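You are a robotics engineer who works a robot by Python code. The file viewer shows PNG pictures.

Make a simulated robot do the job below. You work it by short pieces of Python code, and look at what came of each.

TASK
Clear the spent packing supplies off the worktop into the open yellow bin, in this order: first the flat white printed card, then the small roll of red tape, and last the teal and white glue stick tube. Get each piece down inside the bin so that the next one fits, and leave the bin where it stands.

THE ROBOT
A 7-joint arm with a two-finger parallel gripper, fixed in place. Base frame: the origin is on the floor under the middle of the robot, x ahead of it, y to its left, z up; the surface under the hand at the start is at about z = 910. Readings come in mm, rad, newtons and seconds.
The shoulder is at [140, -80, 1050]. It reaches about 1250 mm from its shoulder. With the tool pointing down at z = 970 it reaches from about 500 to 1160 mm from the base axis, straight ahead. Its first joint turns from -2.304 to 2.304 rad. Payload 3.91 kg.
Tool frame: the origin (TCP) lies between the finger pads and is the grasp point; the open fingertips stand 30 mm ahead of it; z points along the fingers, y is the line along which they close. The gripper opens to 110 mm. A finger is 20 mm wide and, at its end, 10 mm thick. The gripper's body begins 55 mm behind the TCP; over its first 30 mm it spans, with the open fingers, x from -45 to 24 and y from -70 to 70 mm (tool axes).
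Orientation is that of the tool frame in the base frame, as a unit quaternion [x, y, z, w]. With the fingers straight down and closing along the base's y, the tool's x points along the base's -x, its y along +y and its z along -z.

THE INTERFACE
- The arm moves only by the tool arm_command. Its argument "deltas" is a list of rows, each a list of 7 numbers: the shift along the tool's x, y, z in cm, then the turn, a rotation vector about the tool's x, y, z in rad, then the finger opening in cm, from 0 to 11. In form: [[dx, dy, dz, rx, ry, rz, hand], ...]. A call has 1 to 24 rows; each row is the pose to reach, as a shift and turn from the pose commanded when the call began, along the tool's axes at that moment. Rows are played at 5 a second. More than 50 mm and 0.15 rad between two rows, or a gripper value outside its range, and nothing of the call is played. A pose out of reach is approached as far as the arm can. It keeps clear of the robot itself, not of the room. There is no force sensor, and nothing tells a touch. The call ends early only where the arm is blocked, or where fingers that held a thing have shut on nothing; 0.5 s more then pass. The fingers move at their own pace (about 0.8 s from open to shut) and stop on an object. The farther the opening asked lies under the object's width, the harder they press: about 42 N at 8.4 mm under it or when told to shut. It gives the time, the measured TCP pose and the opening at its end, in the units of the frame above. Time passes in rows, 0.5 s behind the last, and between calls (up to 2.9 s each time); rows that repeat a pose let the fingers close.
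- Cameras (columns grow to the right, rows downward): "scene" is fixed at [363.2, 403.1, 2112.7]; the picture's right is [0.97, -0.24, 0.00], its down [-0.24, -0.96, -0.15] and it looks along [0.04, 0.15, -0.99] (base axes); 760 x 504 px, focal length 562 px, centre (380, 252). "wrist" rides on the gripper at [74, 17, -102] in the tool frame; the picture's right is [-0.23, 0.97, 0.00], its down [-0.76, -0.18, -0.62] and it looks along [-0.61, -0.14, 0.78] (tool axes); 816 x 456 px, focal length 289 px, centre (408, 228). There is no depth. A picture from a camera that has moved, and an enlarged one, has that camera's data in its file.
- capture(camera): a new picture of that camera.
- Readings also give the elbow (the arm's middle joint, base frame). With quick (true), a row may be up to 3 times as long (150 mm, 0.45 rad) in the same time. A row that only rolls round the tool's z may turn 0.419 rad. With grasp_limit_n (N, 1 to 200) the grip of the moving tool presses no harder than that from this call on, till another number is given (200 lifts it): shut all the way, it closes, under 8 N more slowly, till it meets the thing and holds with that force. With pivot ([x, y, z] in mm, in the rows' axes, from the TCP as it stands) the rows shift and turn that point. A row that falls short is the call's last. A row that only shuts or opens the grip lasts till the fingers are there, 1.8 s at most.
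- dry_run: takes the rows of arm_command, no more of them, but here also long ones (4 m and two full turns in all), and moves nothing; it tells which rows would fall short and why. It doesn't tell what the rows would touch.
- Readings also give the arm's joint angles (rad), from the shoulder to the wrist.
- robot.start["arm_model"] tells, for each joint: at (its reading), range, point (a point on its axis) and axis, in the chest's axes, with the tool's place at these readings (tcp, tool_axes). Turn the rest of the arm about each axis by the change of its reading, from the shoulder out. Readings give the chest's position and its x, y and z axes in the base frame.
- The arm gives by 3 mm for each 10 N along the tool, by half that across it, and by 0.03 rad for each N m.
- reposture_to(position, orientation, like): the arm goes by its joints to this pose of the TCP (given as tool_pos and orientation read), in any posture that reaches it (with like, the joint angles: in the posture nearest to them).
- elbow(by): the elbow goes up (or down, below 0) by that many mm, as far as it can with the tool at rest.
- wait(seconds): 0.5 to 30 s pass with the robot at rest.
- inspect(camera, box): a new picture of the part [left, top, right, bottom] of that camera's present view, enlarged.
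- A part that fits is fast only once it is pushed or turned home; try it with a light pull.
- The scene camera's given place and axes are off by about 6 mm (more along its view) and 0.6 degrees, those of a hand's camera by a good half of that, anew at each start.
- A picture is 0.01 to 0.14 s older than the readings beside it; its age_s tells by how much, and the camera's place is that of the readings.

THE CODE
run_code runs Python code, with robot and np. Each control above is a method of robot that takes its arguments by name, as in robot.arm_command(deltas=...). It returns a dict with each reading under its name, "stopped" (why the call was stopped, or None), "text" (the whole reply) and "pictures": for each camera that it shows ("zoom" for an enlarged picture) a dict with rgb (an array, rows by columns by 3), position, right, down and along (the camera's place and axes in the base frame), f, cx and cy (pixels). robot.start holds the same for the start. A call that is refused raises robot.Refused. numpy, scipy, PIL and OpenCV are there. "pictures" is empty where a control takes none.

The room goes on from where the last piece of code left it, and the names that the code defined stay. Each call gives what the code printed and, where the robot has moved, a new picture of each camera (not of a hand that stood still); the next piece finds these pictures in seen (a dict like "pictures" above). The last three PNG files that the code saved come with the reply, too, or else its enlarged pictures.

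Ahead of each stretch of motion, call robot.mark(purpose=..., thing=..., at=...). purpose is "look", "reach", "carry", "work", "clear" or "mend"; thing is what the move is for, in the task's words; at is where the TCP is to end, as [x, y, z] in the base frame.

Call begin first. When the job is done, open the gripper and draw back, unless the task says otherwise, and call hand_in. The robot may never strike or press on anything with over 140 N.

Request:
begin()

```text
The code runs in /workdir/runs/start0.
t: 0.0
tool_pos: [199.7, 652.0, 1327.0]
orientation: [-0.001, 1.0, 0.0, 0.0]
opening: 110.1
joint angles: [-1.499, 0.363, -0.012, 1.312, 0.005, 1.466, 1.485]
elbow: [158.4, 152.3, 1539.5]
chest position: [139.9, 1.1, 1049.6]
chest axes: [[1.0, 0.0004, 0.0], [-0.0004, 1.0, 0.0], [0.0, 0.0, 1.0]]
at 0 s; pictures: scene, wrist
```

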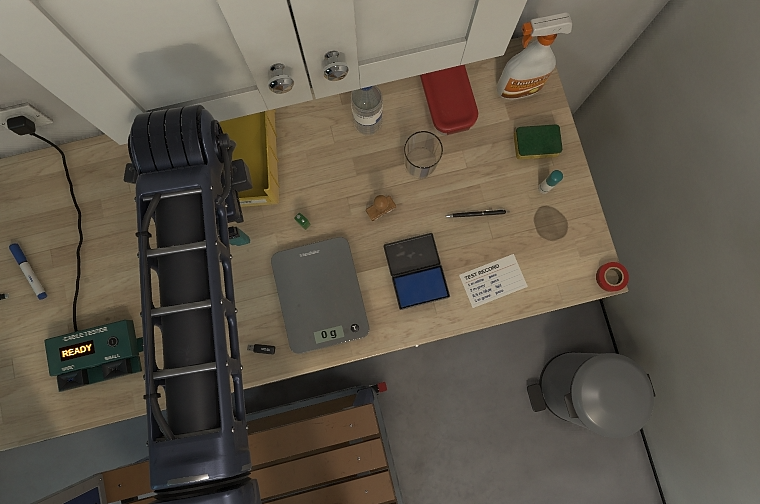

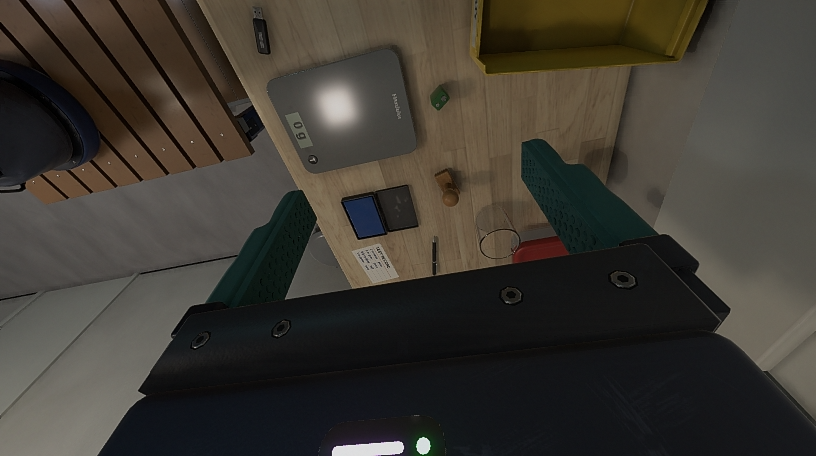

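```python
import json
print({k:(v if k not in('pictures','text') else None) for k,v in robot.start.items()})
for c,p in robot.start['pictures'].items():
    print(c,{k:v for k,v in p.items() if k!='rgb'})
r=robot.inspect(camera='scene',box=[440,230,660,340])
print(r['text'])
r=robot.inspect(camera='scene',box=[500,110,620,220])
r=robot.inspect(camera='scene',box=[180,80,340,240])
```

```text
{'stopped': None, 'text': None, 't': 0.0, 'tool_pos': [199.7, 652.0, 1327.0], 'orientation': [-0.001, 1.0, 0.0, 0.0], 'opening': 110.1, 'joint angles': [-1.499, 0.363, -0.012, 1.312, 0.005, 1.466, 1.485], 'elbow': [158.4, 152.3, 1539.5], 'chest position': [139.9, 1.1, 1049.6], 'chest axes': [[1.0, 0.0004, 0.0], [-0.0004, 1.0, 0.0], [0.0, 0.0, 1.0]], 'pictures': None, 'arm_model': {'at': [-1.49854, 0.36216, -0.01239, 1.31336, 0.00436, 1.46538, 1.48615], 'range': [[-2.25147, 2.25147], [-1.46608, 2.05949], [-2.56563, 2.56563], [0.03491, 2.56563], [-2.86234, 2.86234], [-2.00713, 2.00713], [-3.00197, 3.00197]], 'point': [[0.0, -80.0, -169.8], [0.0, -80.0, 0.2], [4.1, -22.7, 151.9], [17.4, 152.6, 490.1], [30.9, 315.5, 517.7], [59.4, 651.9, 482.3], [59.4, 652.0, 412.3]], 'axis': [[0.0, 0.0, -1.0], [-0.9974, 0.0722, 0.0], [0.0256, 0.3534, 0.9351], [-0.9965, 0.0838, -0.0044], [0.0838, 0.991, -0.1044], [-0.9964, 0.0842, 0.0], [0.0001, 0.0007, -1.0]], 'slides': [False, False, False, False, False, False, False], 'tcp': [59.4, 652.1, 277.3], 'tool_axes': [[-1.0, -0.0004, -0.0001], [-0.0004, 1.0, 0.0007], [0.0001, 0.0007, -1.0]]}}
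scene {'position': array([ 363.2,  403.1, 2112.7]), 'right': array([ 0.9704, -0.2413,  0.    ]), 'down': array([-0.2386, -0.9593, -0.1507]), 'along': array([ 0.0364,  0.1463, -0.9886]), 'f': 562.4, 'cx': 380.0, 'cy': 252.0, 'age_s': 0.023}
wrist {'position': array([ 125.5,  669.6, 1427.9]), 'right': array([2.257e-01, 9.742e-01, 3.000e-04]), 'down': array([ 0.7617, -0.1766,  0.6233]), 'along': array([ 0.6073, -0.1404, -0.7819]), 'f': 288.9, 'cx': 408.0, 'cy': 228.0, 'age_s': 0.036}
3.45 times; it has an f, cx and cy of its own
at 0 s; pictures: 002_zoom.png, 003_zoom.png, 004_zoom.png
```

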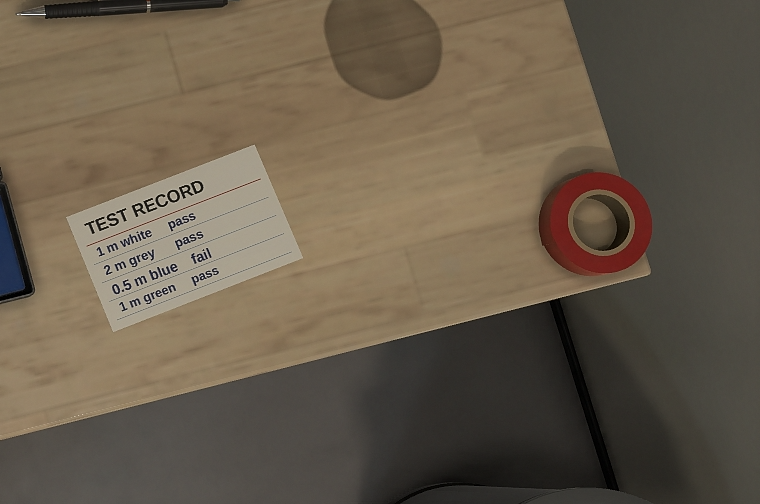

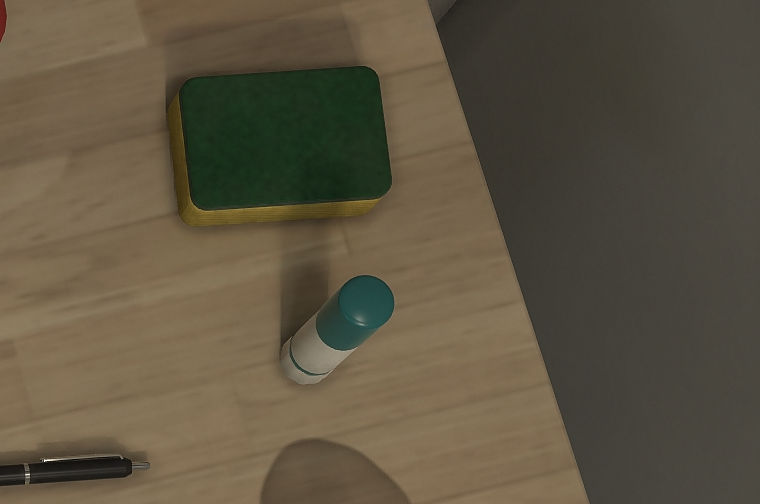

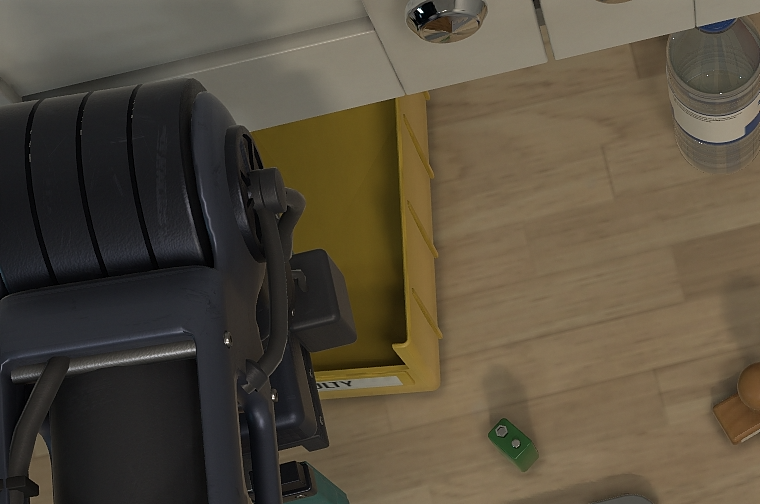

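```python
from scipy.spatial.transform import Rotation as R
from PIL import Image, ImageDraw
import cv2
def ray(p,u,v):
    d=p['along']+p['right']*(u-p['cx'])/p['f']+p['down']*(v-p['cy'])/p['f']
    return np.array(p['position'],float),d/np.linalg.norm(d)
def onz(p,u,v,z=910):
    o,d=ray(p,u,v); return o+d*(z-o[2])/d[2]
def proj(p,X):
    d=np.array(X,float)-p['position']; w=d@p['along']
    return np.array([p['cx']+p['f']*(d@p['right'])/w,p['cy']+p['f']*(d@p['down'])/w])
def tri(*obs):
    A=np.zeros((3,3));b=np.zeros(3)
    rs=[ray(*o) for o in obs]
    for o,d in rs:
        M=np.eye(3)-np.outer(d,d);A+=M;b+=M@o
    X=np.linalg.solve(A,b)
    return X,[round(float(np.linalg.norm(np.cross(X-o,d))),1) for o,d in rs]
np.set_printoptions(precision=3,suppress=True)
S0=robot.start['pictures']['scene'];W0=robot.start['pictures']['wrist']
z1=robot.inspect(camera='scene',box=[440,230,660,340])['pictures']['zoom']
print({k:v for k,v in z1.items() if k!='rgb'})
for n,uv in dict(c1=(66,217),c2=(255,145),c3=(302,258),c4=(113,331),e1=(0,439),e2=(651,274),e3=(566,0),tape=(600,222)).items():
    print(n,onz(z1,*uv))
zw=robot.inspect(camera='wrist',box=[320,160,480,300])['pictures']['zoom']
zw2=robot.inspect(camera='wrist',box=[450,0,730,150])['pictures']['zoom']
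zs=robot.inspect(camera='scene',box=[240,200,480,380])['pictures']['zoom']
```

```text
{'position': array([ 363.2,  403.1, 2112.7]), 'right': array([ 0.97 , -0.241,  0.   ]), 'down': array([-0.239, -0.959, -0.151]), 'along': array([ 0.036,  0.146, -0.989]), 'f': 1943.0, 'cx': -207.3, 'cy': 138.0, 'age_s': 0.023}
c1 [560.514 491.792 910.   ]
c2 [687.151 506.976 910.   ]
c3 [695.872 431.789 910.   ]
c4 [570.13  416.563 910.   ]
e1 [485.58  369.757 910.   ]
e2 [902.906 370.072 910.   ]
e3 [903.806 548.716 910.   ]
tape [882.027 408.623 910.   ]
at 0 s; pictures: 006_zoom.png, 007_zoom.png, 008_zoom.png
```

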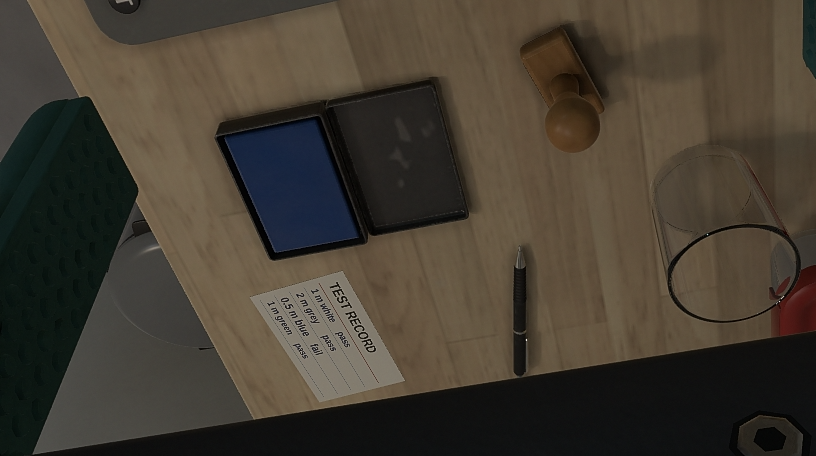

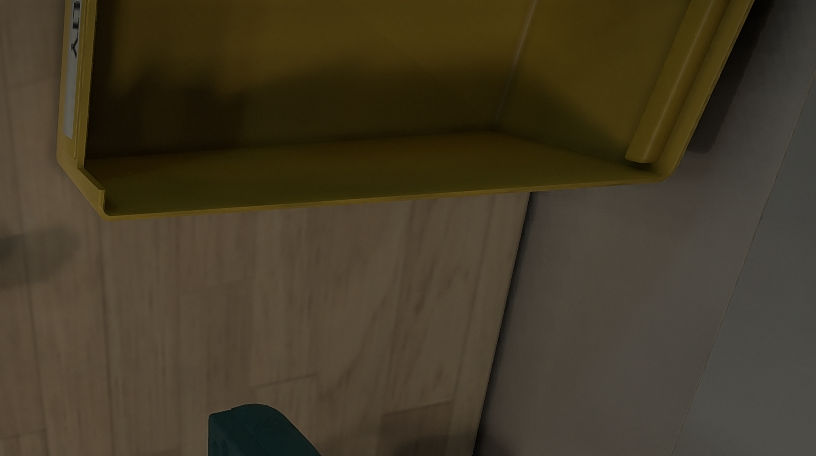

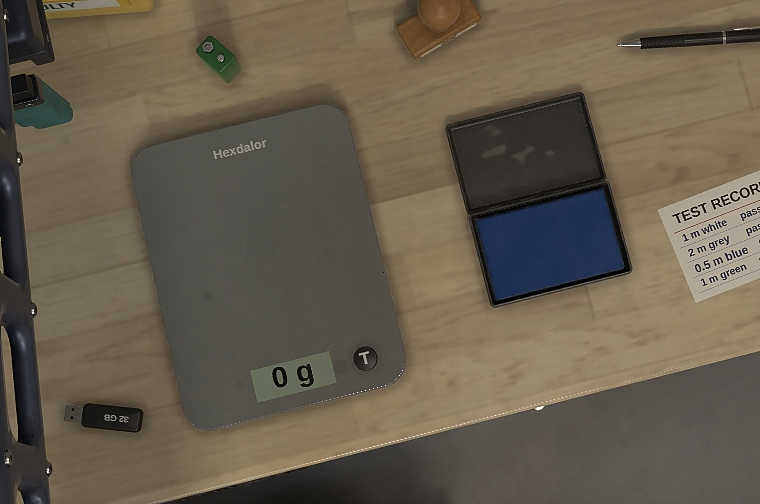

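```python
for n,a,b in [('c1',(66,217),(343,270)),('c2',(255,145),(405,380)),('c3',(302,258),(320,402)),('c4',(113,331),(250,297))]:
    print(n,tri((z1,*a),(zw,*b)),onz(zw,*b))
print('edge',onz(zw,253,418),onz(zw,30,0))
print('back',onz(zw2,529,192),onz(zw2,473,455))
zb=robot.inspect(camera='scene',box=[180,80,340,240])['pictures']['zoom']
print('bin top front right',tri((zb,408,343),(zw2,105,216)))
print('bin lower front right',tri((zb,415,370),(zw2,60,160)))
print('bin floor back right',onz(zw2,497,131,913),'front right',onz(zw2,88,158,913), onz(zb,440,390))
a=robot.inspect(camera='wrist',box=[490,120,630,220])
a=robot.inspect(camera='wrist',box=[220,170,360,270])
a=robot.inspect(camera='scene',box=[450,245,540,315])
```

```text
c1 (array([563.904, 495.246, 899.368]), [3.1, 3.1]) [556.995 501.193 910.   ]
c2 (array([691.305, 510.782, 900.333]), [3.3, 3.3]) [682.953 516.375 910.   ]
c3 (array([699.848, 434.819, 901.94 ]), [3.3, 3.3]) [693.177 440.977 910.   ]
c4 (array([573.361, 418.886, 900.642]), [2.7, 2.7]) [567.201 425.374 910.   ]
edge [699.911 379.767 910.   ] [310.122 381.199 910.   ]
back [287.754 995.679 910.   ] [444.707 997.124 910.   ]
bin top front right (array([ 219.874,  745.108, 1022.261]), [3.5, 3.5])
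bin lower front right (array([209.172, 744.15 , 947.34 ]), [1.3, 1.3])
bin floor back right [252.719 970.742 913.   ] front right [216.973 762.749 913.   ] [218.568 738.144 910.   ]
at 0 s; pictures: 010_zoom.png, 011_zoom.png, 012_zoom.png
```

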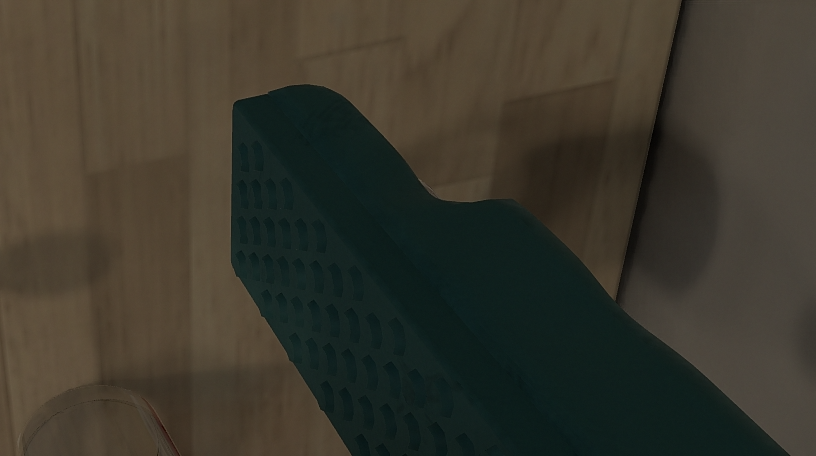

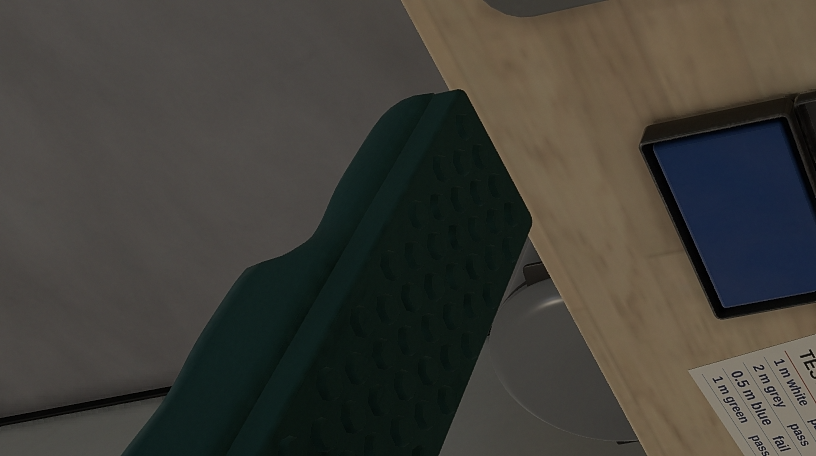

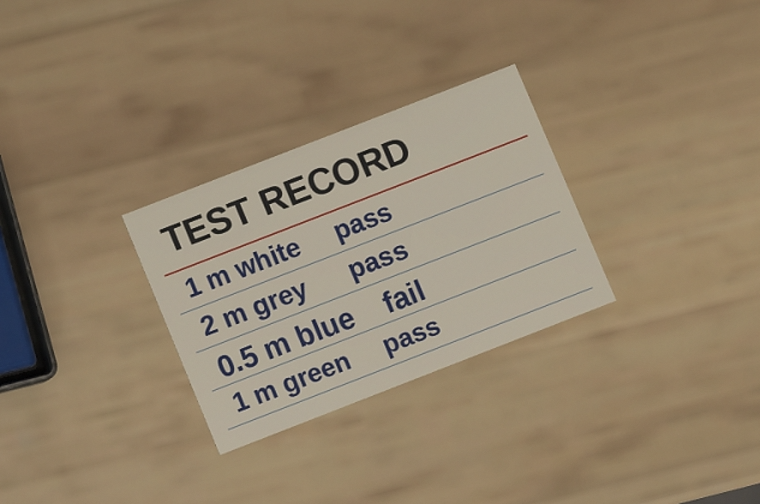

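```python
def yz_line(a,b):
    (o1,d1),(o2,d2)=ray(*a),ray(*b)
    t=np.linalg.solve(np.array([d1[1:],-d2[1:]]).T,(o2-o1)[1:])
    return o1+t[0]*d1,o2+t[1]*d2
print(yz_line((zb,405,95),(zw2,816,80)),yz_line((zb,405,95),(zw2,675,455)))
for z in (1350,1400,1450,1500): print(z,onz(zb,405,95,z),onz(S0,281,77,z+60),onz(S0,335,66,z+60),onz(S0,503,55,z),onz(S0,120,143,z))
for n,uv in dict(ink=(449,295),ink2=(432,233),pen=(447,216),pen2=(508,211),glass=(420,168),glue=(546,188),sponge=(520,159),sponge2=(560,156),knob=(417,346)).items(): print(n,onz(S0,*uv))
AM=robot.start['arm_model'];CH=np.array(robot.start['chest position'])
def fk(q):
    T=np.eye(4);pts=[];axs=[]
    for i in range(7):
        p=np.array(AM['point'][i]);a=np.array(AM['axis'][i]);a=a/np.linalg.norm(a)
        pts.append(T[:3,:3]@p+T[:3,3]+CH);axs.append(T[:3,:3]@a)
        M=np.eye(4);M[:3,:3]=R.from_rotvec(a*(q[i]-AM['at'][i])).as_matrix();M[:3,3]=p-M[:3,:3]@p
        T=T@M
    return T[:3,:3]@np.array(AM['tcp'])+T[:3,3]+CH,T[:3,:3]@np.array(AM['tool_axes']).T,np.array(pts),np.array(axs)
def ik(q,P,Rm,n=30):
    q=np.array(q,float)
    for _ in range(n):
        p,r,pts,axs=fk(q)
        e=np.r_[(P-p)/1000,R.from_matrix(Rm@r.T).as_rotvec()*0.3]
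        if np.linalg.norm(e)<1e-5:break
        J=np.array([np.r_[np.cross(axs[i],(p-pts[i])/1000),axs[i]*0.3] for i in range(7)]).T
        q+=J.T@np.linalg.solve(J@J.T+1e-5*np.eye(6),e)
    return q
DOWN=R.from_quat([0,1,0,0])
def ori(yaw=0,pitch=0,roll=0):
    # roll about the tool first, pitch leans the fingers toward +y, then yaw about the vertical
    return R.from_euler('z',yaw,degrees=True)*R.from_euler('x',pitch,degrees=True)*R.from_euler('z',roll,degrees=True)*DOWN
q=np.array(robot.start['joint angles'])
def sim(q,a,b,n=20):
    for s in np.linspace(0,1,n+1)[1:]:
        P=np.array(a[0])*(1-s)+np.array(b[0])*s
        Q=R.from_rotvec((b[1]*a[1].inv()).as_rotvec()*s)*a[1]
        q=ik(q,P,Q.as_matrix())
    return q
W=[([200,652,1327],ori()),([628,465,940],ori(-83)),([635,395,940],ori()),([635,340,980],ori(0,40)),([635,290,910],ori(0,90)),([635,330,910],ori(0,90)),([600,350,1050],ori(0,80)),([150,770,1010],ori(-10,50))]
for a,b in zip(W,W[1:]):
    q=sim(q,a,b);print(b[0],q,fk(q)[2][3])
img=robot.inspect(camera='scene',box=[0,0,540,200])
```

```text
(array([ 281.911,  769.586, 1314.215]), array([ 156.404,  769.586, 1314.215])) (array([ 281.979,  769.281, 1314.879]), array([ 201.699,  769.281, 1314.879]))
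1350 [ 285.554  753.161 1350.   ] [ 318.296  766.706 1410.   ] [ 391.394  764.55  1410.   ] [ 633.956  753.193 1350.   ] [  72.255  755.896 1350.   ]
1400 [ 290.644  730.212 1400.   ] [ 321.492  740.834 1460.   ] [ 389.388  738.831 1460.   ] [ 616.206  730.242 1400.   ] [  91.328  732.768 1400.   ]
1450 [ 295.735  707.264 1450.   ] [ 324.687  714.962 1510.   ] [ 387.382  713.112 1510.   ] [ 598.456  707.291 1450.   ] [ 110.402  709.64  1450.   ]
1500 [ 300.825  684.315 1500.   ] [ 327.882  689.09  1560.   ] [ 385.376  687.394 1560.   ] [ 580.706  684.34  1500.   ] [ 129.475  686.511 1500.   ]
ink [528.207 455.23  910.   ]
ink2 [527.29  594.354 910.   ]
pen [568.712 622.962 910.   ]
pen2 [701.09  601.557 910.   ]
glass [538.802 742.238 910.   ]
glue [796.49  631.202 910.   ]
sponge [759.35  708.698 910.   ]
sponge2 [847.479 693.908 910.   ]
knob [434.81  367.613 910.   ]
[628, 465, 940] [-1.102  0.639 -0.356  1.747  0.292  0.808  2.056] [ 314.705  231.652 1458.954]
[635, 395, 940] [-0.767  0.548 -0.005  1.865  0.004  0.728  0.76 ] [ 370.396  143.031 1488.007]
[635, 340, 980] [ 0.143  0.552  0.812  2.139  0.741  0.306 -0.166] [ 450.876  -91.134 1494.273]
[635, 290, 910] [ 0.747  1.732  1.36   2.228  0.54   0.092 -0.798] [ 560.115 -408.541  954.035]
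[635, 330, 910] [ 0.67   1.773  1.392  2.198  0.538  0.032 -0.806] [ 580.988 -372.659  933.347]
[600, 350, 1050] [ 0.615  1.413  1.564  2.285  0.748 -0.113 -0.62 ] [ 601.885 -350.622 1134.371]
[150, 770, 1010] [-0.711  1.372  1.577  1.843  0.924 -1.223 -0.24 ] [ 512.461  300.753 1156.931]
at 0 s; pictures: 013_zoom.png
```

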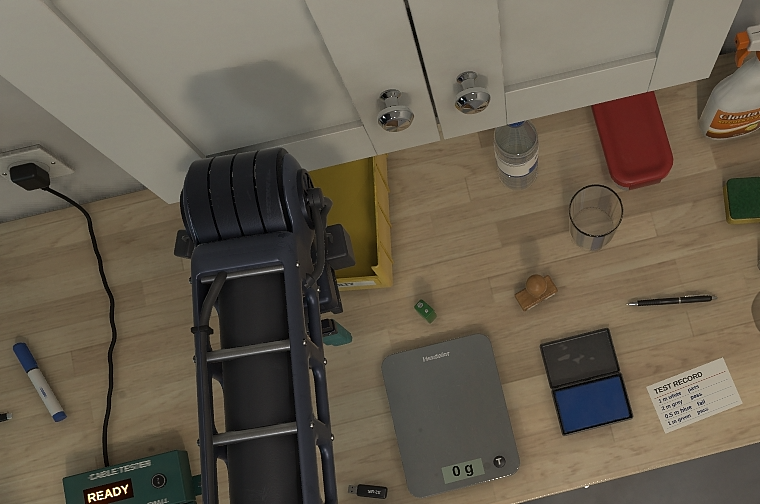

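```python
from scipy.interpolate import PchipInterpolator
CMD=dict(P=np.array([199.5,652.2,1327.0]),Q=DOWN,g=110.0)
LAST=robot.start
def path(wps,v=42,w=0.13,ease=True):
    # wps: (position, rotation, opening); one smooth curve through them, sampled as rows
    Ps=[CMD['P']]+[np.array(a[0],float) for a in wps];Qs=[CMD['Q']]+[a[1] for a in wps];gs=[CMD['g']]+[a[2] for a in wps]
    k=[0]
    for i in range(len(wps)):
        k.append(k[-1]+max(np.linalg.norm(Ps[i+1]-Ps[i])/v,(Qs[i+1]*Qs[i].inv()).magnitude()/w,0.05))
    qs=[Qs[0].as_quat()]
    for Q in Qs[1:]:
        x=Q.as_quat();qs.append(x if x@qs[-1]>0 else -x)
    fP=PchipInterpolator(k,np.array(Ps));fQ=PchipInterpolator(k,np.array(qs));fg=PchipInterpolator(k,gs)
    s=np.linspace(0,k[-1],600);P=fP(s);Q=R.from_quat(fQ(s))
    d=np.maximum(np.linalg.norm(np.diff(P,axis=0),axis=1)/v,(Q[1:]*Q[:-1].inv()).magnitude()/w)+1e-9
    c=np.r_[0,np.cumsum(d)];L=c[-1]
    n=1
    while True:
        st=np.array([min(1,(i+1)*0.45,(n-i)*0.38) for i in range(n)]) if ease else np.ones(n)
        if st.sum()>=L:break
        n+=1
    ss=np.interp(np.cumsum(st)/st.sum()*L,c,s)
    return [(fP(x),R.from_quat(fQ(x)),float(fg(x))) for x in ss]
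def rows(poses):
    Qi=CMD['Q'].inv()
    return [[*map(float,Qi.apply(P-CMD['P'])/10),*map(float,(Qi*Q).as_rotvec()),float(np.clip(g/10,0,11))] for P,Q,g in poses]
def report(r):
    Q=R.from_quat(r['orientation'])
    print('t',r['t'],'pos',r['tool_pos'],'err',np.array(r['tool_pos'])-CMD['P'],'rot err',(Q*CMD['Q'].inv()).as_rotvec(),'open',r['opening'],'stopped',r['stopped'])
    print('  q',r['joint angles'],'elbow',r['elbow'])
def play(poses,**kw):
    global LAST
    for i in range(0,len(poses),24):
        ch=poses[i:i+24]
        r=robot.arm_command(deltas=rows(ch),**kw);LAST=r
        CMD.update(P=np.array(ch[-1][0],float),Q=ch[-1][1],g=ch[-1][2])
        report(r)
        if r['stopped']:
            print(r['text']);raise RuntimeError('stopped')
    return r
def dry(poses):
    print(len(poses),'rows:',robot.dry_run(deltas=rows(poses[:24]))['text'])
ps=path([([420,545,1200],ori(-38),104),([627,466,985],ori(-83.1),96)])
dry(ps)
robot.mark(purpose='reach',thing='flat white printed card',at=[627,466,940])
r=play(ps)
```

```text
16 rows: every row is in reach
t 3.8 pos [628.8, 468.9, 982.0] err [ 1.8  2.9 -3. ] rot err [ 0.003  0.003 -0.002] open 96.9 stopped None
  q [-1.105, 0.593, -0.358, 1.719, 0.264, 0.878, 2.087] elbow [305.5, 215.1, 1479.7]
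at 4 s; pictures: scene, wrist
```

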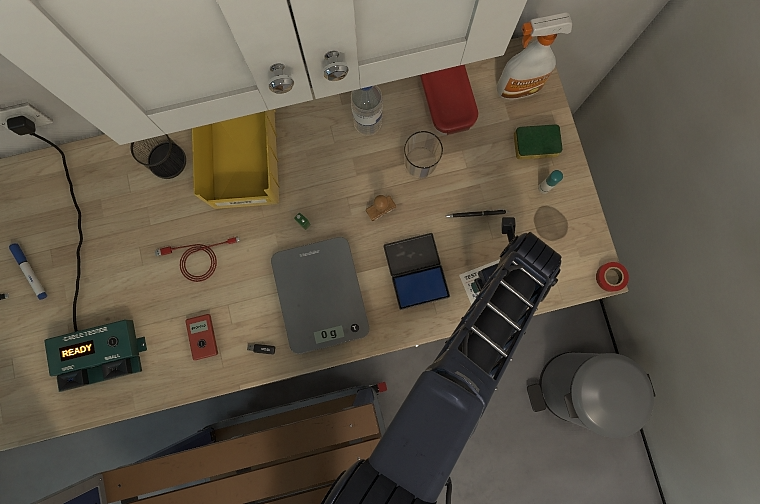

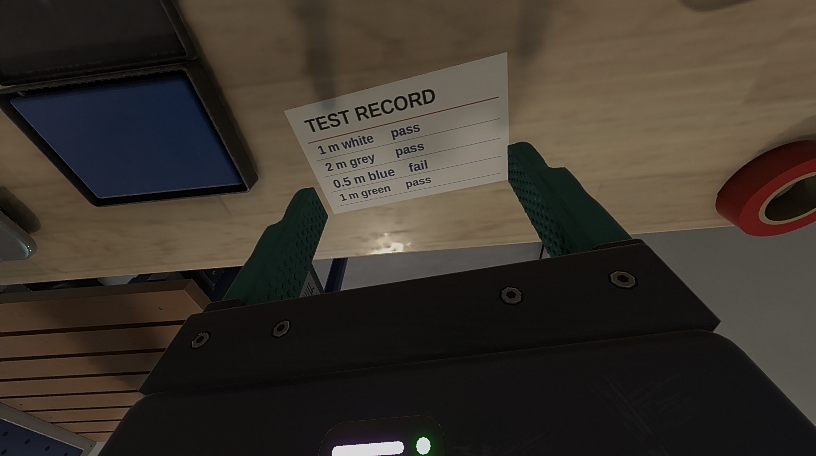

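```python
r=robot.capture(camera='wrist');print(r['text']);W1=r['pictures']['wrist'];S1=seen['scene']
print({k:v for k,v in W1.items() if k!='rgb'},{k:v for k,v in r.items() if k not in('pictures','text')})
print({k:v for k,v in LAST['pictures']['wrist'].items() if k!='rgb'} if LAST['pictures'] else None)
zc=robot.inspect(camera='wrist',box=[230,35,570,225])['pictures']['zoom']
zb1=robot.inspect(camera='scene',box=[160,100,330,220])['pictures']['zoom']
zt1=robot.inspect(camera='wrist',box=[616,130,816,250])['pictures']['zoom']
```

```text
taken
{'position': array([ 635.9,  544.1, 1085. ]), 'right': array([ 0.994, -0.112, -0.005]), 'down': array([-0.085, -0.778,  0.622]), 'along': array([-0.074, -0.618, -0.783]), 'f': 288.9, 'cx': 408.0, 'cy': 228.0, 'age_s': 0.038} {'stopped': None, 'taken': ''}
None
at 4 s; pictures: 018_zoom.png, 019_zoom.png, 020_zoom.png
```

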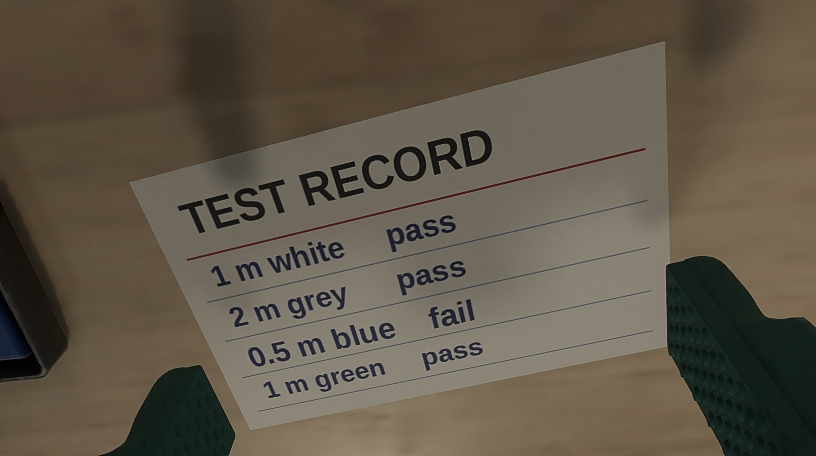

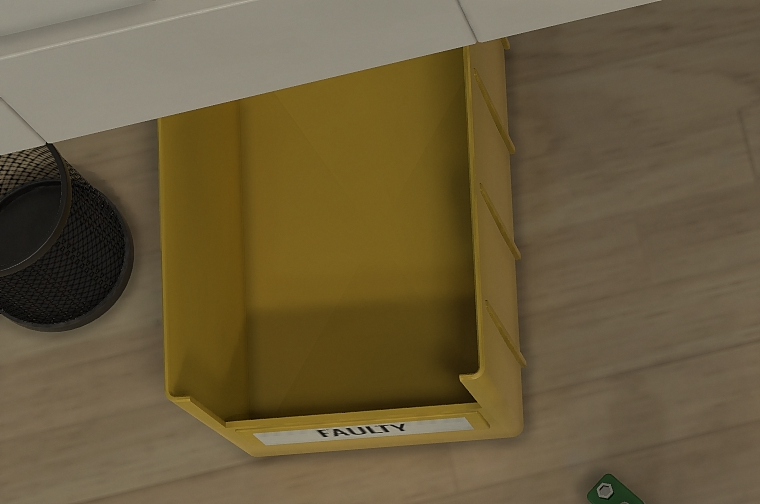

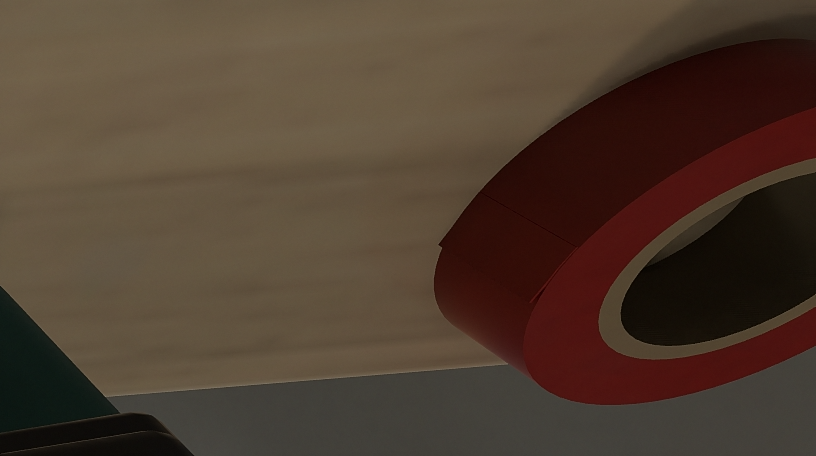

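```python
from scipy.optimize import least_squares
# nominal hand camera in the tool frame
Rtc=DOWN.inv().as_matrix()@np.array([W0['right'],W0['down'],W0['along']]).T
Rtc=R.from_quat(robot.start['orientation']).inv().as_matrix()@np.array([W0['right'],W0['down'],W0['along']]).T
ptc=np.array([74,17.2,-102.])
def intool(p): return dict(position=ptc,right=Rtc[:,0],down=Rtc[:,1],along=Rtc[:,2],f=p['f'],cx=p['cx'],cy=p['cy'])
def toolpose(p):
    Rb=np.array([p['right'],p['down'],p['along']]).T@np.linalg.inv(Rtc);return p['position']-Rb@ptc,R.from_matrix(Rb)
def corr(p,e):
    M=np.array([p['right'],p['down'],p['along']]).T;M2=M@R.from_rotvec(e[3:6]).as_matrix()
    return dict(position=p['position']+M@e[:3],right=M2[:,0],down=M2[:,1],along=M2[:,2],f=p['f'],cx=p['cx'],cy=p['cy'])
cw=[(130,182),(665,41),(667,348),(250,430)]
for z in (905,908,910,912):
    c=np.array([onz(zc,*u,z) for u in cw]);print(z,c.mean(0),np.linalg.norm(c-np.roll(c,-1,0),axis=1))
print('edge',onz(zt1,110,397),onz(zt1,500,365),onz(W1,330,259),onz(W1,0,285))
for n,uv,z in [('bl',(250,457),910),('br',(524,435),910),('tl',(167,399),1022),('tr',(481,376),1022),('tl in',(189,398),1022),('tr in',(459,377),1022),('tl far',(159,120),1022),('tr far',(467,46),1022),('lip l',(226,421),960),('lip r',(478,404),960),('floor l',(240,102),913),('floor l2',(249,415),913)]: print(n,onz(zb1,*uv,z))
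fa=robot.inspect(camera='wrist',box=[470,120,610,200])['pictures']['zoom']
fb=robot.inspect(camera='wrist',box=[240,170,380,250])['pictures']['zoom']
for p,s in ((fa,1),(fb,-1)):
    print([proj(intool(p),[x,s*96.9/2,30]) for x in (10,-10)])
print(toolpose(W1)[0],(toolpose(W1)[1]*CMD['Q'].inv()).as_rotvec())
```

```text
905 [624.407 468.621 905.   ] [131.36   79.107 130.301  78.715]
908 [624.599 469.879 908.   ] [129.17   77.789 128.13   77.403]
910 [624.727 470.717 910.   ] [127.711  76.91  126.682  76.529]
912 [624.854 471.556 912.   ] [126.251  76.031 125.234  75.654]
edge [791.851 380.665 910.   ] [866.396 380.979 910.   ] [549.927 379.768 910.   ] [235.462 379.816 910.   ]
bl [ 78.11  761.512 910.   ]
br [219.192 738.538 910.   ]
tl [  72.034  765.265 1022.   ]
tr [ 218.961  740.297 1022.   ]
tl in [  82.256  763.225 1022.   ]
tr in [ 208.715  742.341 1022.   ]
tl far [  95.026  902.269 1022.   ]
tr far [ 247.405  903.129 1022.   ]
lip l [ 81.96  767.608 960.   ]
lip r [206.234 745.713 960.   ]
floor l [111.983 951.602 913.   ]
floor l2 [ 82.757 782.727 913.   ]
[array([193.541, 147.578]), array([199.997, 352.937])]
[array([429.153,  92.804]), array([514.92 , 263.832])]
[626.945 468.794 982.889] [ 0.002  0.005 -0.003]
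at 4 s; pictures: 021_zoom.png, 022_zoom.png
```

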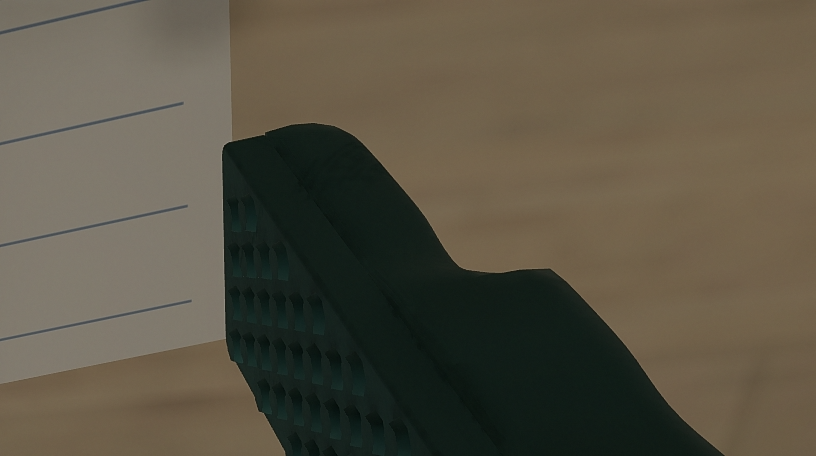

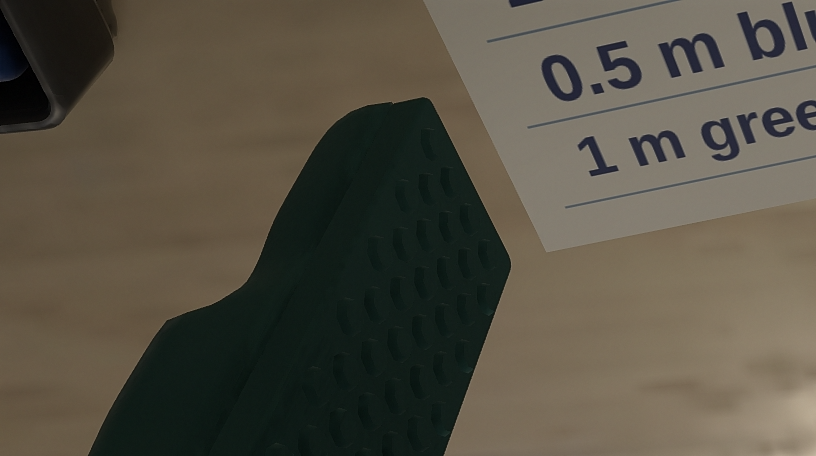

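```python
cs=[(66,217),(255,145),(302,258),(113,331)];cw0=[(343,270),(405,380),(320,402),(250,297)]
def cardpts(cx,cy,a,L,Wd,z):
    u=np.array([np.cos(a),np.sin(a),0]);v=np.array([-np.sin(a),np.cos(a),0]);c=np.array([cx,cy,z])
    return [c-u*L/2+v*Wd/2,c+u*L/2+v*Wd/2,c+u*L/2-v*Wd/2,c-u*L/2-v*Wd/2]
def res(x,known):
    ew,es=x[:6],x[6:12];cx,cy,a,L,Wd,z,ey,dg=x[12:20]
    o=[*(ew[:3]/2.5),*(ew[3:]/0.005),*(es[:3]/np.array([5,5,9])),*(es[3:]/0.008),dg/1.0]
    C=cardpts(cx,cy,a,L,Wd,z)
    for p,e,uv,s in((z1,es,cs,1.5),(zw,ew,cw0,2),(zc,ew,cw,1.5)):
        for X,u in zip(C,uv):o+=list((proj(corr(p,e),X)-u)/s)
    for p,e,u in((z1,es,(0,439)),(z1,es,(651,274)),(zw,ew,(253,418)),(zw,ew,(30,0)),(zt1,ew,(110,397)),(zt1,ew,(500,365)),(W1,ew,(330,259)),(W1,ew,(0,285))):
        o.append((onz(corr(p,e),*u,z)[1]-ey)/1.2)
    for p,s,uv in((fa,1,[(222,144),(228,356)]),(fb,-1,[(428,96),(513,264)])):
        for xx,u in zip((10,-10),uv):o+=list((proj(corr(intool(p),ew),[xx,s*(96.9+dg)/2,30])-u)/5)
    if known:o+=[(L-127)/0.1,(Wd-76.1)/0.2]
    return np.array(o)
for known in(0,1):
    f=least_squares(res,np.r_[np.zeros(12),625,470,0.12,127,76,910,380,0],args=(known,),x_scale='jac')
    sd=np.sqrt(np.diag(np.linalg.inv(f.jac.T@f.jac)))
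    print(f.cost,'\n',f.x,'\n',sd)
EW,ES=f.x[:6],f.x[6:12]
```

```text
7.665336147211788 
 [ -1.15   -0.277   2.202   0.001   0.      0.     -1.001  -1.452   4.996
   0.005  -0.004   0.    623.697 470.429   0.119 126.561  76.176 909.039
 380.136   0.956] 
 [0.395 0.393 1.232 0.002 0.002 0.001 4.444 4.443 7.299 0.004 0.004 0.003
 0.318 0.747 0.003 0.977 0.629 1.677 1.18  0.784]
7.955702841576631 
 [ -1.104  -0.201   2.223   0.002  -0.      0.     -1.265  -1.407   3.537
   0.005  -0.004   0.    623.651 470.306   0.119 126.989  76.153 908.602
 379.842   0.953] 
 [0.375 0.342 1.229 0.002 0.002 0.001 4.4   4.443 5.708 0.004 0.004 0.003
 0.306 0.619 0.003 0.099 0.18  1.18  0.794 0.781]
at 4 s; pictures: none, as the robot has not moved
```

```python
CMD.update(P=np.array([627.4,468.6,982.8]),Q=R.from_rotvec([0.002,0.003,-0.002])*CMD['Q'])
robot.mark(purpose='reach',thing='flat white printed card',at=[623.7,470.3,936.5])
Q=ori(-83.2)
ps=[(np.array(p),Q,96) for p in([625.5,469.5,968],[624,470.2,952],[623.7,470.3,942],[623.7,470.3,936.5])]
r=play(ps)
W2=robot.capture(camera='wrist')['pictures']['wrist'];print(toolpose(W2)[0],(toolpose(W2)[1]*CMD['Q'].inv()).as_rotvec())
z=robot.inspect(camera='wrist',box=[220,70,600,280])['pictures']['zoom']
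```

```text
t 5.5 pos [624.0, 467.3, 940.4] err [ 0.3 -3.   3.9] rot err [0.001 0.001 0.006] open 95.6 stopped None
  q [-1.096, 0.635, -0.34, 1.745, 0.279, 0.808, 2.072] elbow [315.0, 231.6, 1463.2]
[624.874 467.111 939.792] [0.003 0.001 0.005]
at 6 s; pictures: scene, wrist, 025_zoom.png
```

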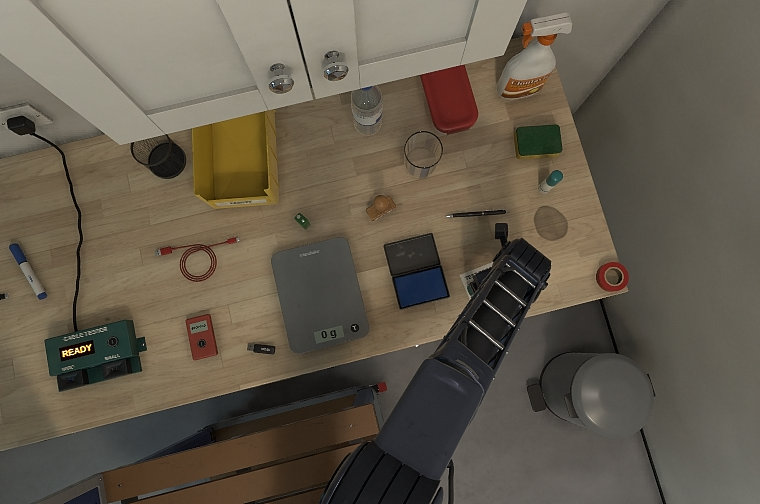

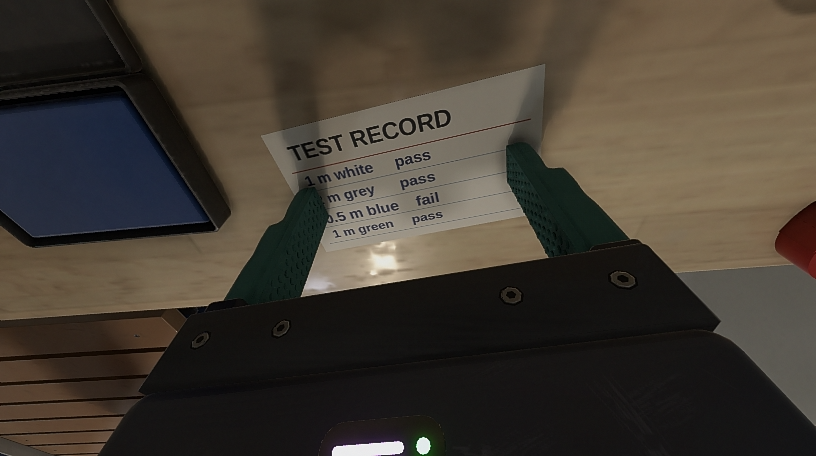

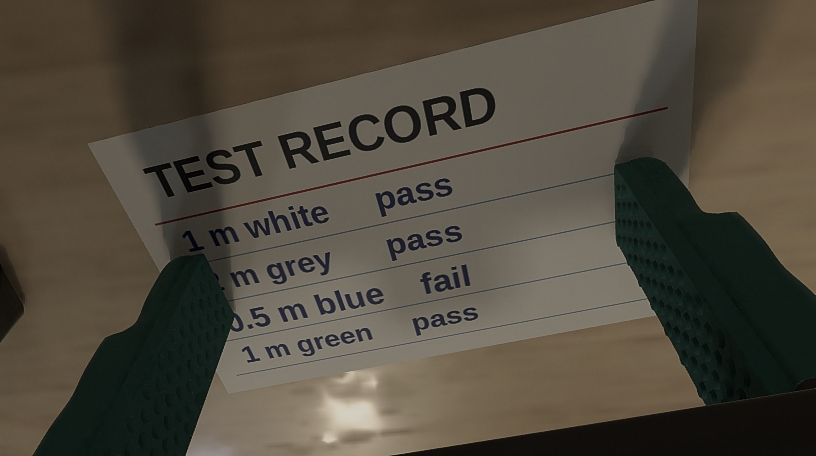

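```python
CMD.update(P=np.array([623.6,467.5,938.7]))
for zz in (908,909,910,911):
    c=np.array([onz(corr(z,EW),*u,zz) for u in[(88,144),(229,394)]]+[onz(corr(W2,EW),545.5,64.5,zz)]);print(zz,c[0],c[1],c[2],np.linalg.norm(c[0]-c[1]),np.linalg.norm(c[0]-c[2]))
seq=[(np.array([635,400,938.]),ori(),96),(np.array([635,375,975.]),ori(0,15),80),(np.array([635,310,960.]),ori(0,60),50),(np.array([632,290,912.]),ori(0,90),40),(np.array([632,338,911.]),ori(0,90),40),(np.array([600,340,1050.]),ori(0,85),0),(np.array([135,600,1080.]),ori(-10,70),0),(np.array([152,780,1000.]),ori(-10,55),0)]
r=robot.dry_run(deltas=rows(seq));print(r)
```

```text
908 [558.204 499.048 908.   ] [567.948 423.569 908.   ] [684.444 515.099 908.   ] 76.10532070547993 127.25649491006742
909 [558.76  499.368 909.   ] [568.43 424.46 909.  ] [684.045 515.298 909.   ] 75.52935398545159 126.29341499270814
910 [559.316 499.688 910.   ] [568.913 425.351 910.   ] [683.645 515.496 910.   ] 74.95338726542332 125.33033507534861
911 [559.872 500.007 911.   ] [569.395 426.242 911.   ] [683.246 515.694 911.   ] 74.3774205453951 124.36725515798923
{'stopped': None, 'text': 'every row is in reach', 'every row is in reach': '', 'pictures': {}}
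at 6 s; pictures: scene, wrist
```

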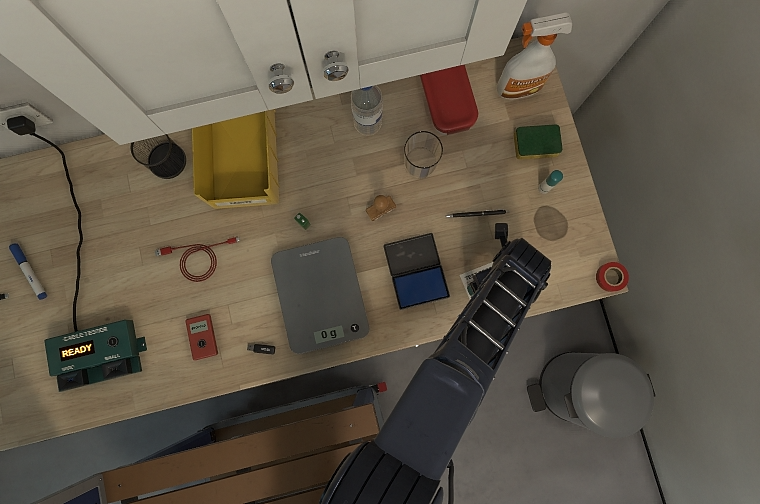

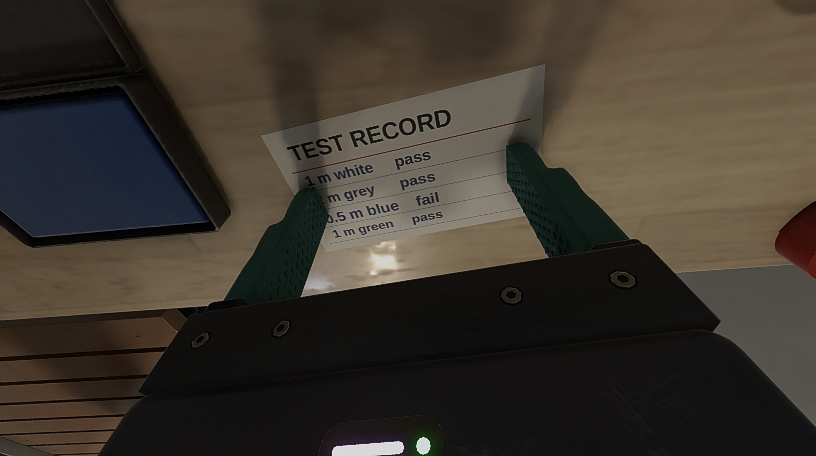

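```python
robot.mark(purpose='work',thing='flat white printed card',at=[635,402,936.7])
P0=CMD['P'].copy()
ps=[(np.array([P0[0],P0[1],936.7]),CMD['Q'],96)]
st=np.array([0.4,0.8]+[1]*11+[0.7,0.35]);s=np.cumsum(st)/st.sum()
for x in s: ps.append((np.array([P0[0]+(634-P0[0])*x,P0[1]+(434-P0[1])*x,936.7]),ori(-83.2*(1-x)-3*x),96))
r=play(ps)
```

```text
t 9.1 pos [633.5, 435.0, 940.9] err [-0.5  1.   4.2] rot err [-0.    -0.002 -0.004] open 95.7 stopped None
  q [-0.805, 0.586, 0.002, 1.791, -0.003, 0.763, 0.864] elbow [373.4, 161.7, 1476.1]
at 9 s; pictures: scene, wrist
```

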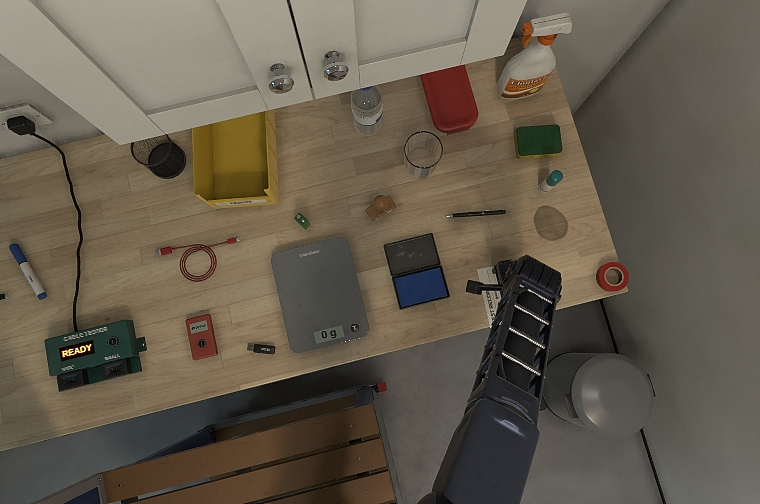

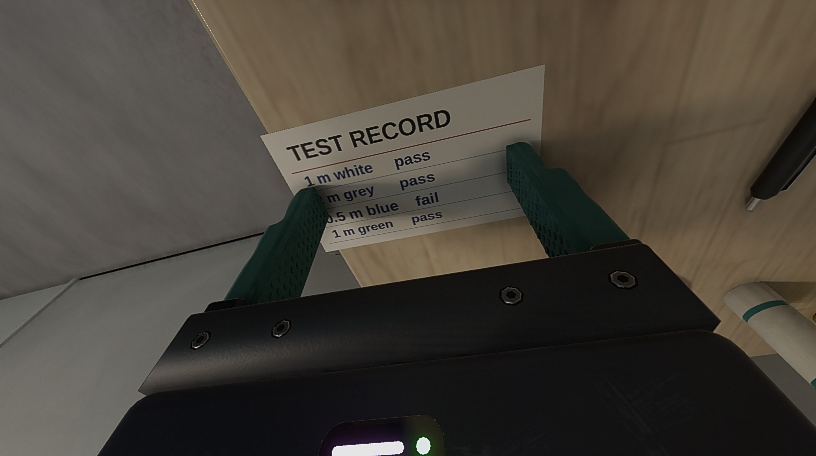

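```python
st=np.array([0.5,1,1,1,0.5]);s=np.cumsum(st)/st.sum()
ps=[(np.array([634+x,434+(400-434)*x,936.7+0.8*x]),ori(-3*(1-x)),96) for x in s]
ps+=[(np.array([635,400,945.]),ori(),96),(np.array([635,400,962.]),ori(),96)]
r=play(ps)
W3=robot.capture(camera='wrist')['pictures']['wrist'];Image.fromarray(W3['rgb']).save('lifted.png')
ps=path([([634,345,978],ori(0,38),72),([633,295,940],ori(0,72),50),([632,285,913],ori(0,90),40)])
dry(ps)
```

```text
t 11.0 pos [635.0, 401.0, 963.6] err [0.  1.  1.6] rot err [ 0.    -0.002 -0.002] open 96.3 stopped None
  q [-0.759, 0.525, 0.016, 1.847, -0.01, 0.766, 0.782] elbow [362.8, 134.9, 1495.4]
14 rows: every row is in reach
at 11 s; pictures: scene, wrist, lifted.png
```

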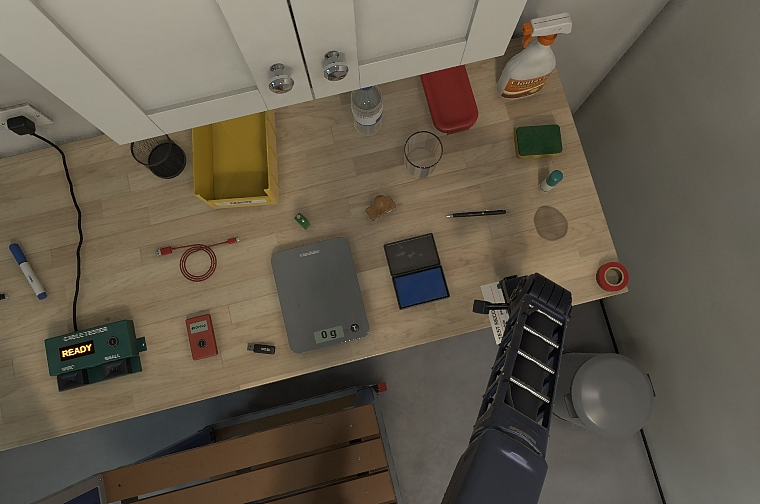

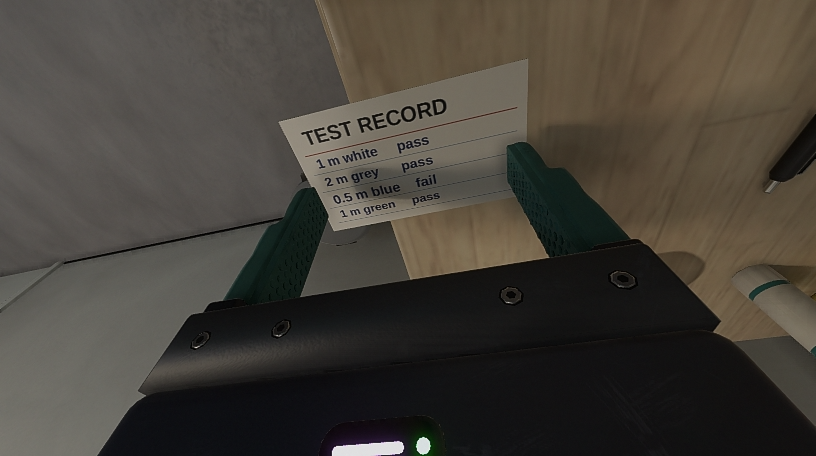

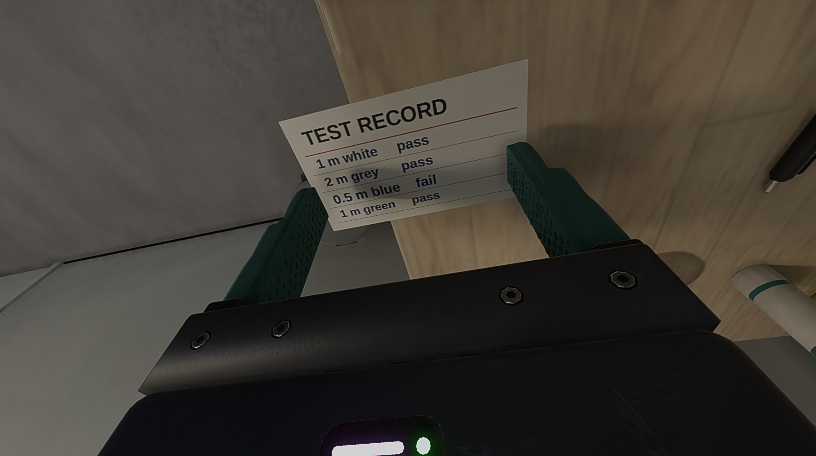

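```python
c=[onz(corr(W3,EW),*u,910) for u in[(279,122),(528,59),(333,231)]];print(c,onz(corr(W3,EW),350,102),onz(corr(W3,EW),391,221))
CMD['P']=CMD['P']+[0,0.8,1.0]
ps=path([([634,348,980],ori(0,38),72),([633,298,942],ori(0,72),50),([632,287,913],ori(0,90),40)])
robot.mark(purpose='reach',thing='flat white printed card',at=[632,340,910.5])
r=play(ps)
```

```text
[array([594.566, 340.06 , 910.   ]), array([594.567, 466.138, 910.   ]), array([669.93 , 339.175, 910.   ])] [593.646 379.646 910.   ] [670.715 379.918 910.   ]
t 14.3 pos [631.5, 287.2, 913.0] err [-0.5  0.2  0. ] rot err [ 0.    -0.001 -0.001] open 41.3 stopped None
  q [0.414, 1.054, 0.843, 2.239, 1.662, 0.862, -1.604] elbow [598.9, -246.3, 1294.3]
at 14 s; pictures: scene, wrist
```

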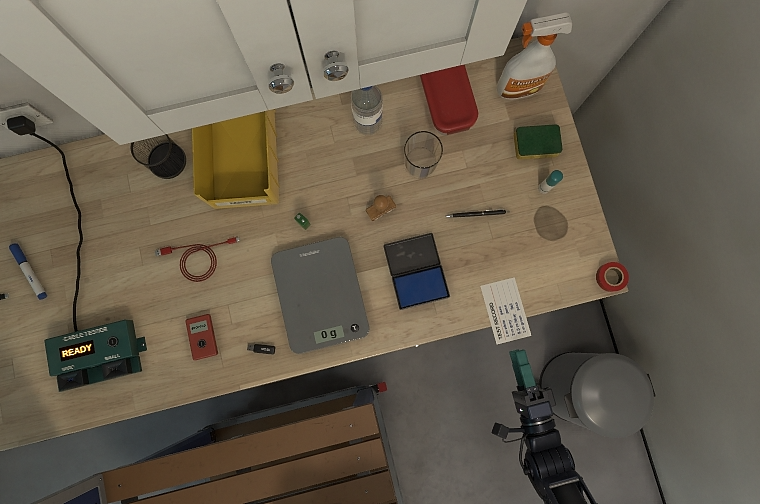

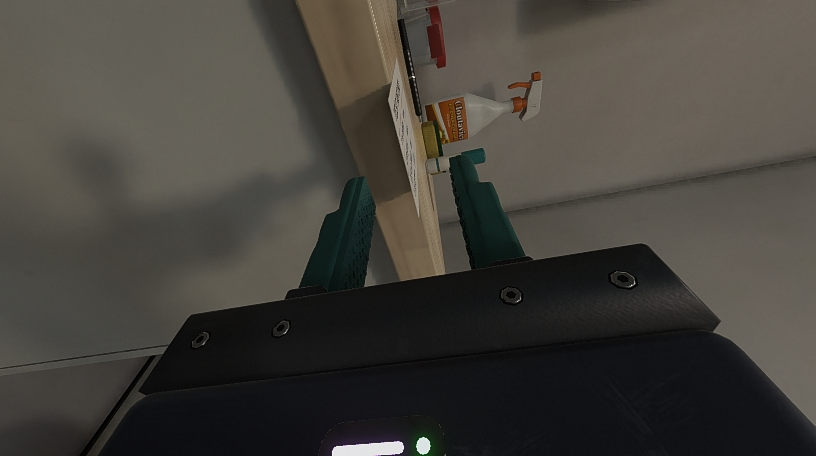

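```python
W4=robot.capture(camera='wrist')['pictures']['wrist'];S4=robot.capture(camera='scene')['pictures']['scene']
z4=robot.inspect(camera='wrist',box=[330,50,520,230])['pictures']['zoom']
for X in c: print(proj(corr(z4,EW),X),proj(corr(z4,EW),X+[0,0,1]))
zt=robot.inspect(camera='scene',box=[560,240,670,315])['pictures']['zoom']
zg=robot.inspect(camera='scene',box=[495,140,610,216])['pictures']['zoom']
```

```text
[313.445 131.391] [318.377 130.182]
[334.732  23.433] [337.666  22.654]
[391.518 433.011] [395.326 432.318]
at 14 s; pictures: 039_zoom.png, 040_zoom.png, 041_zoom.png
```

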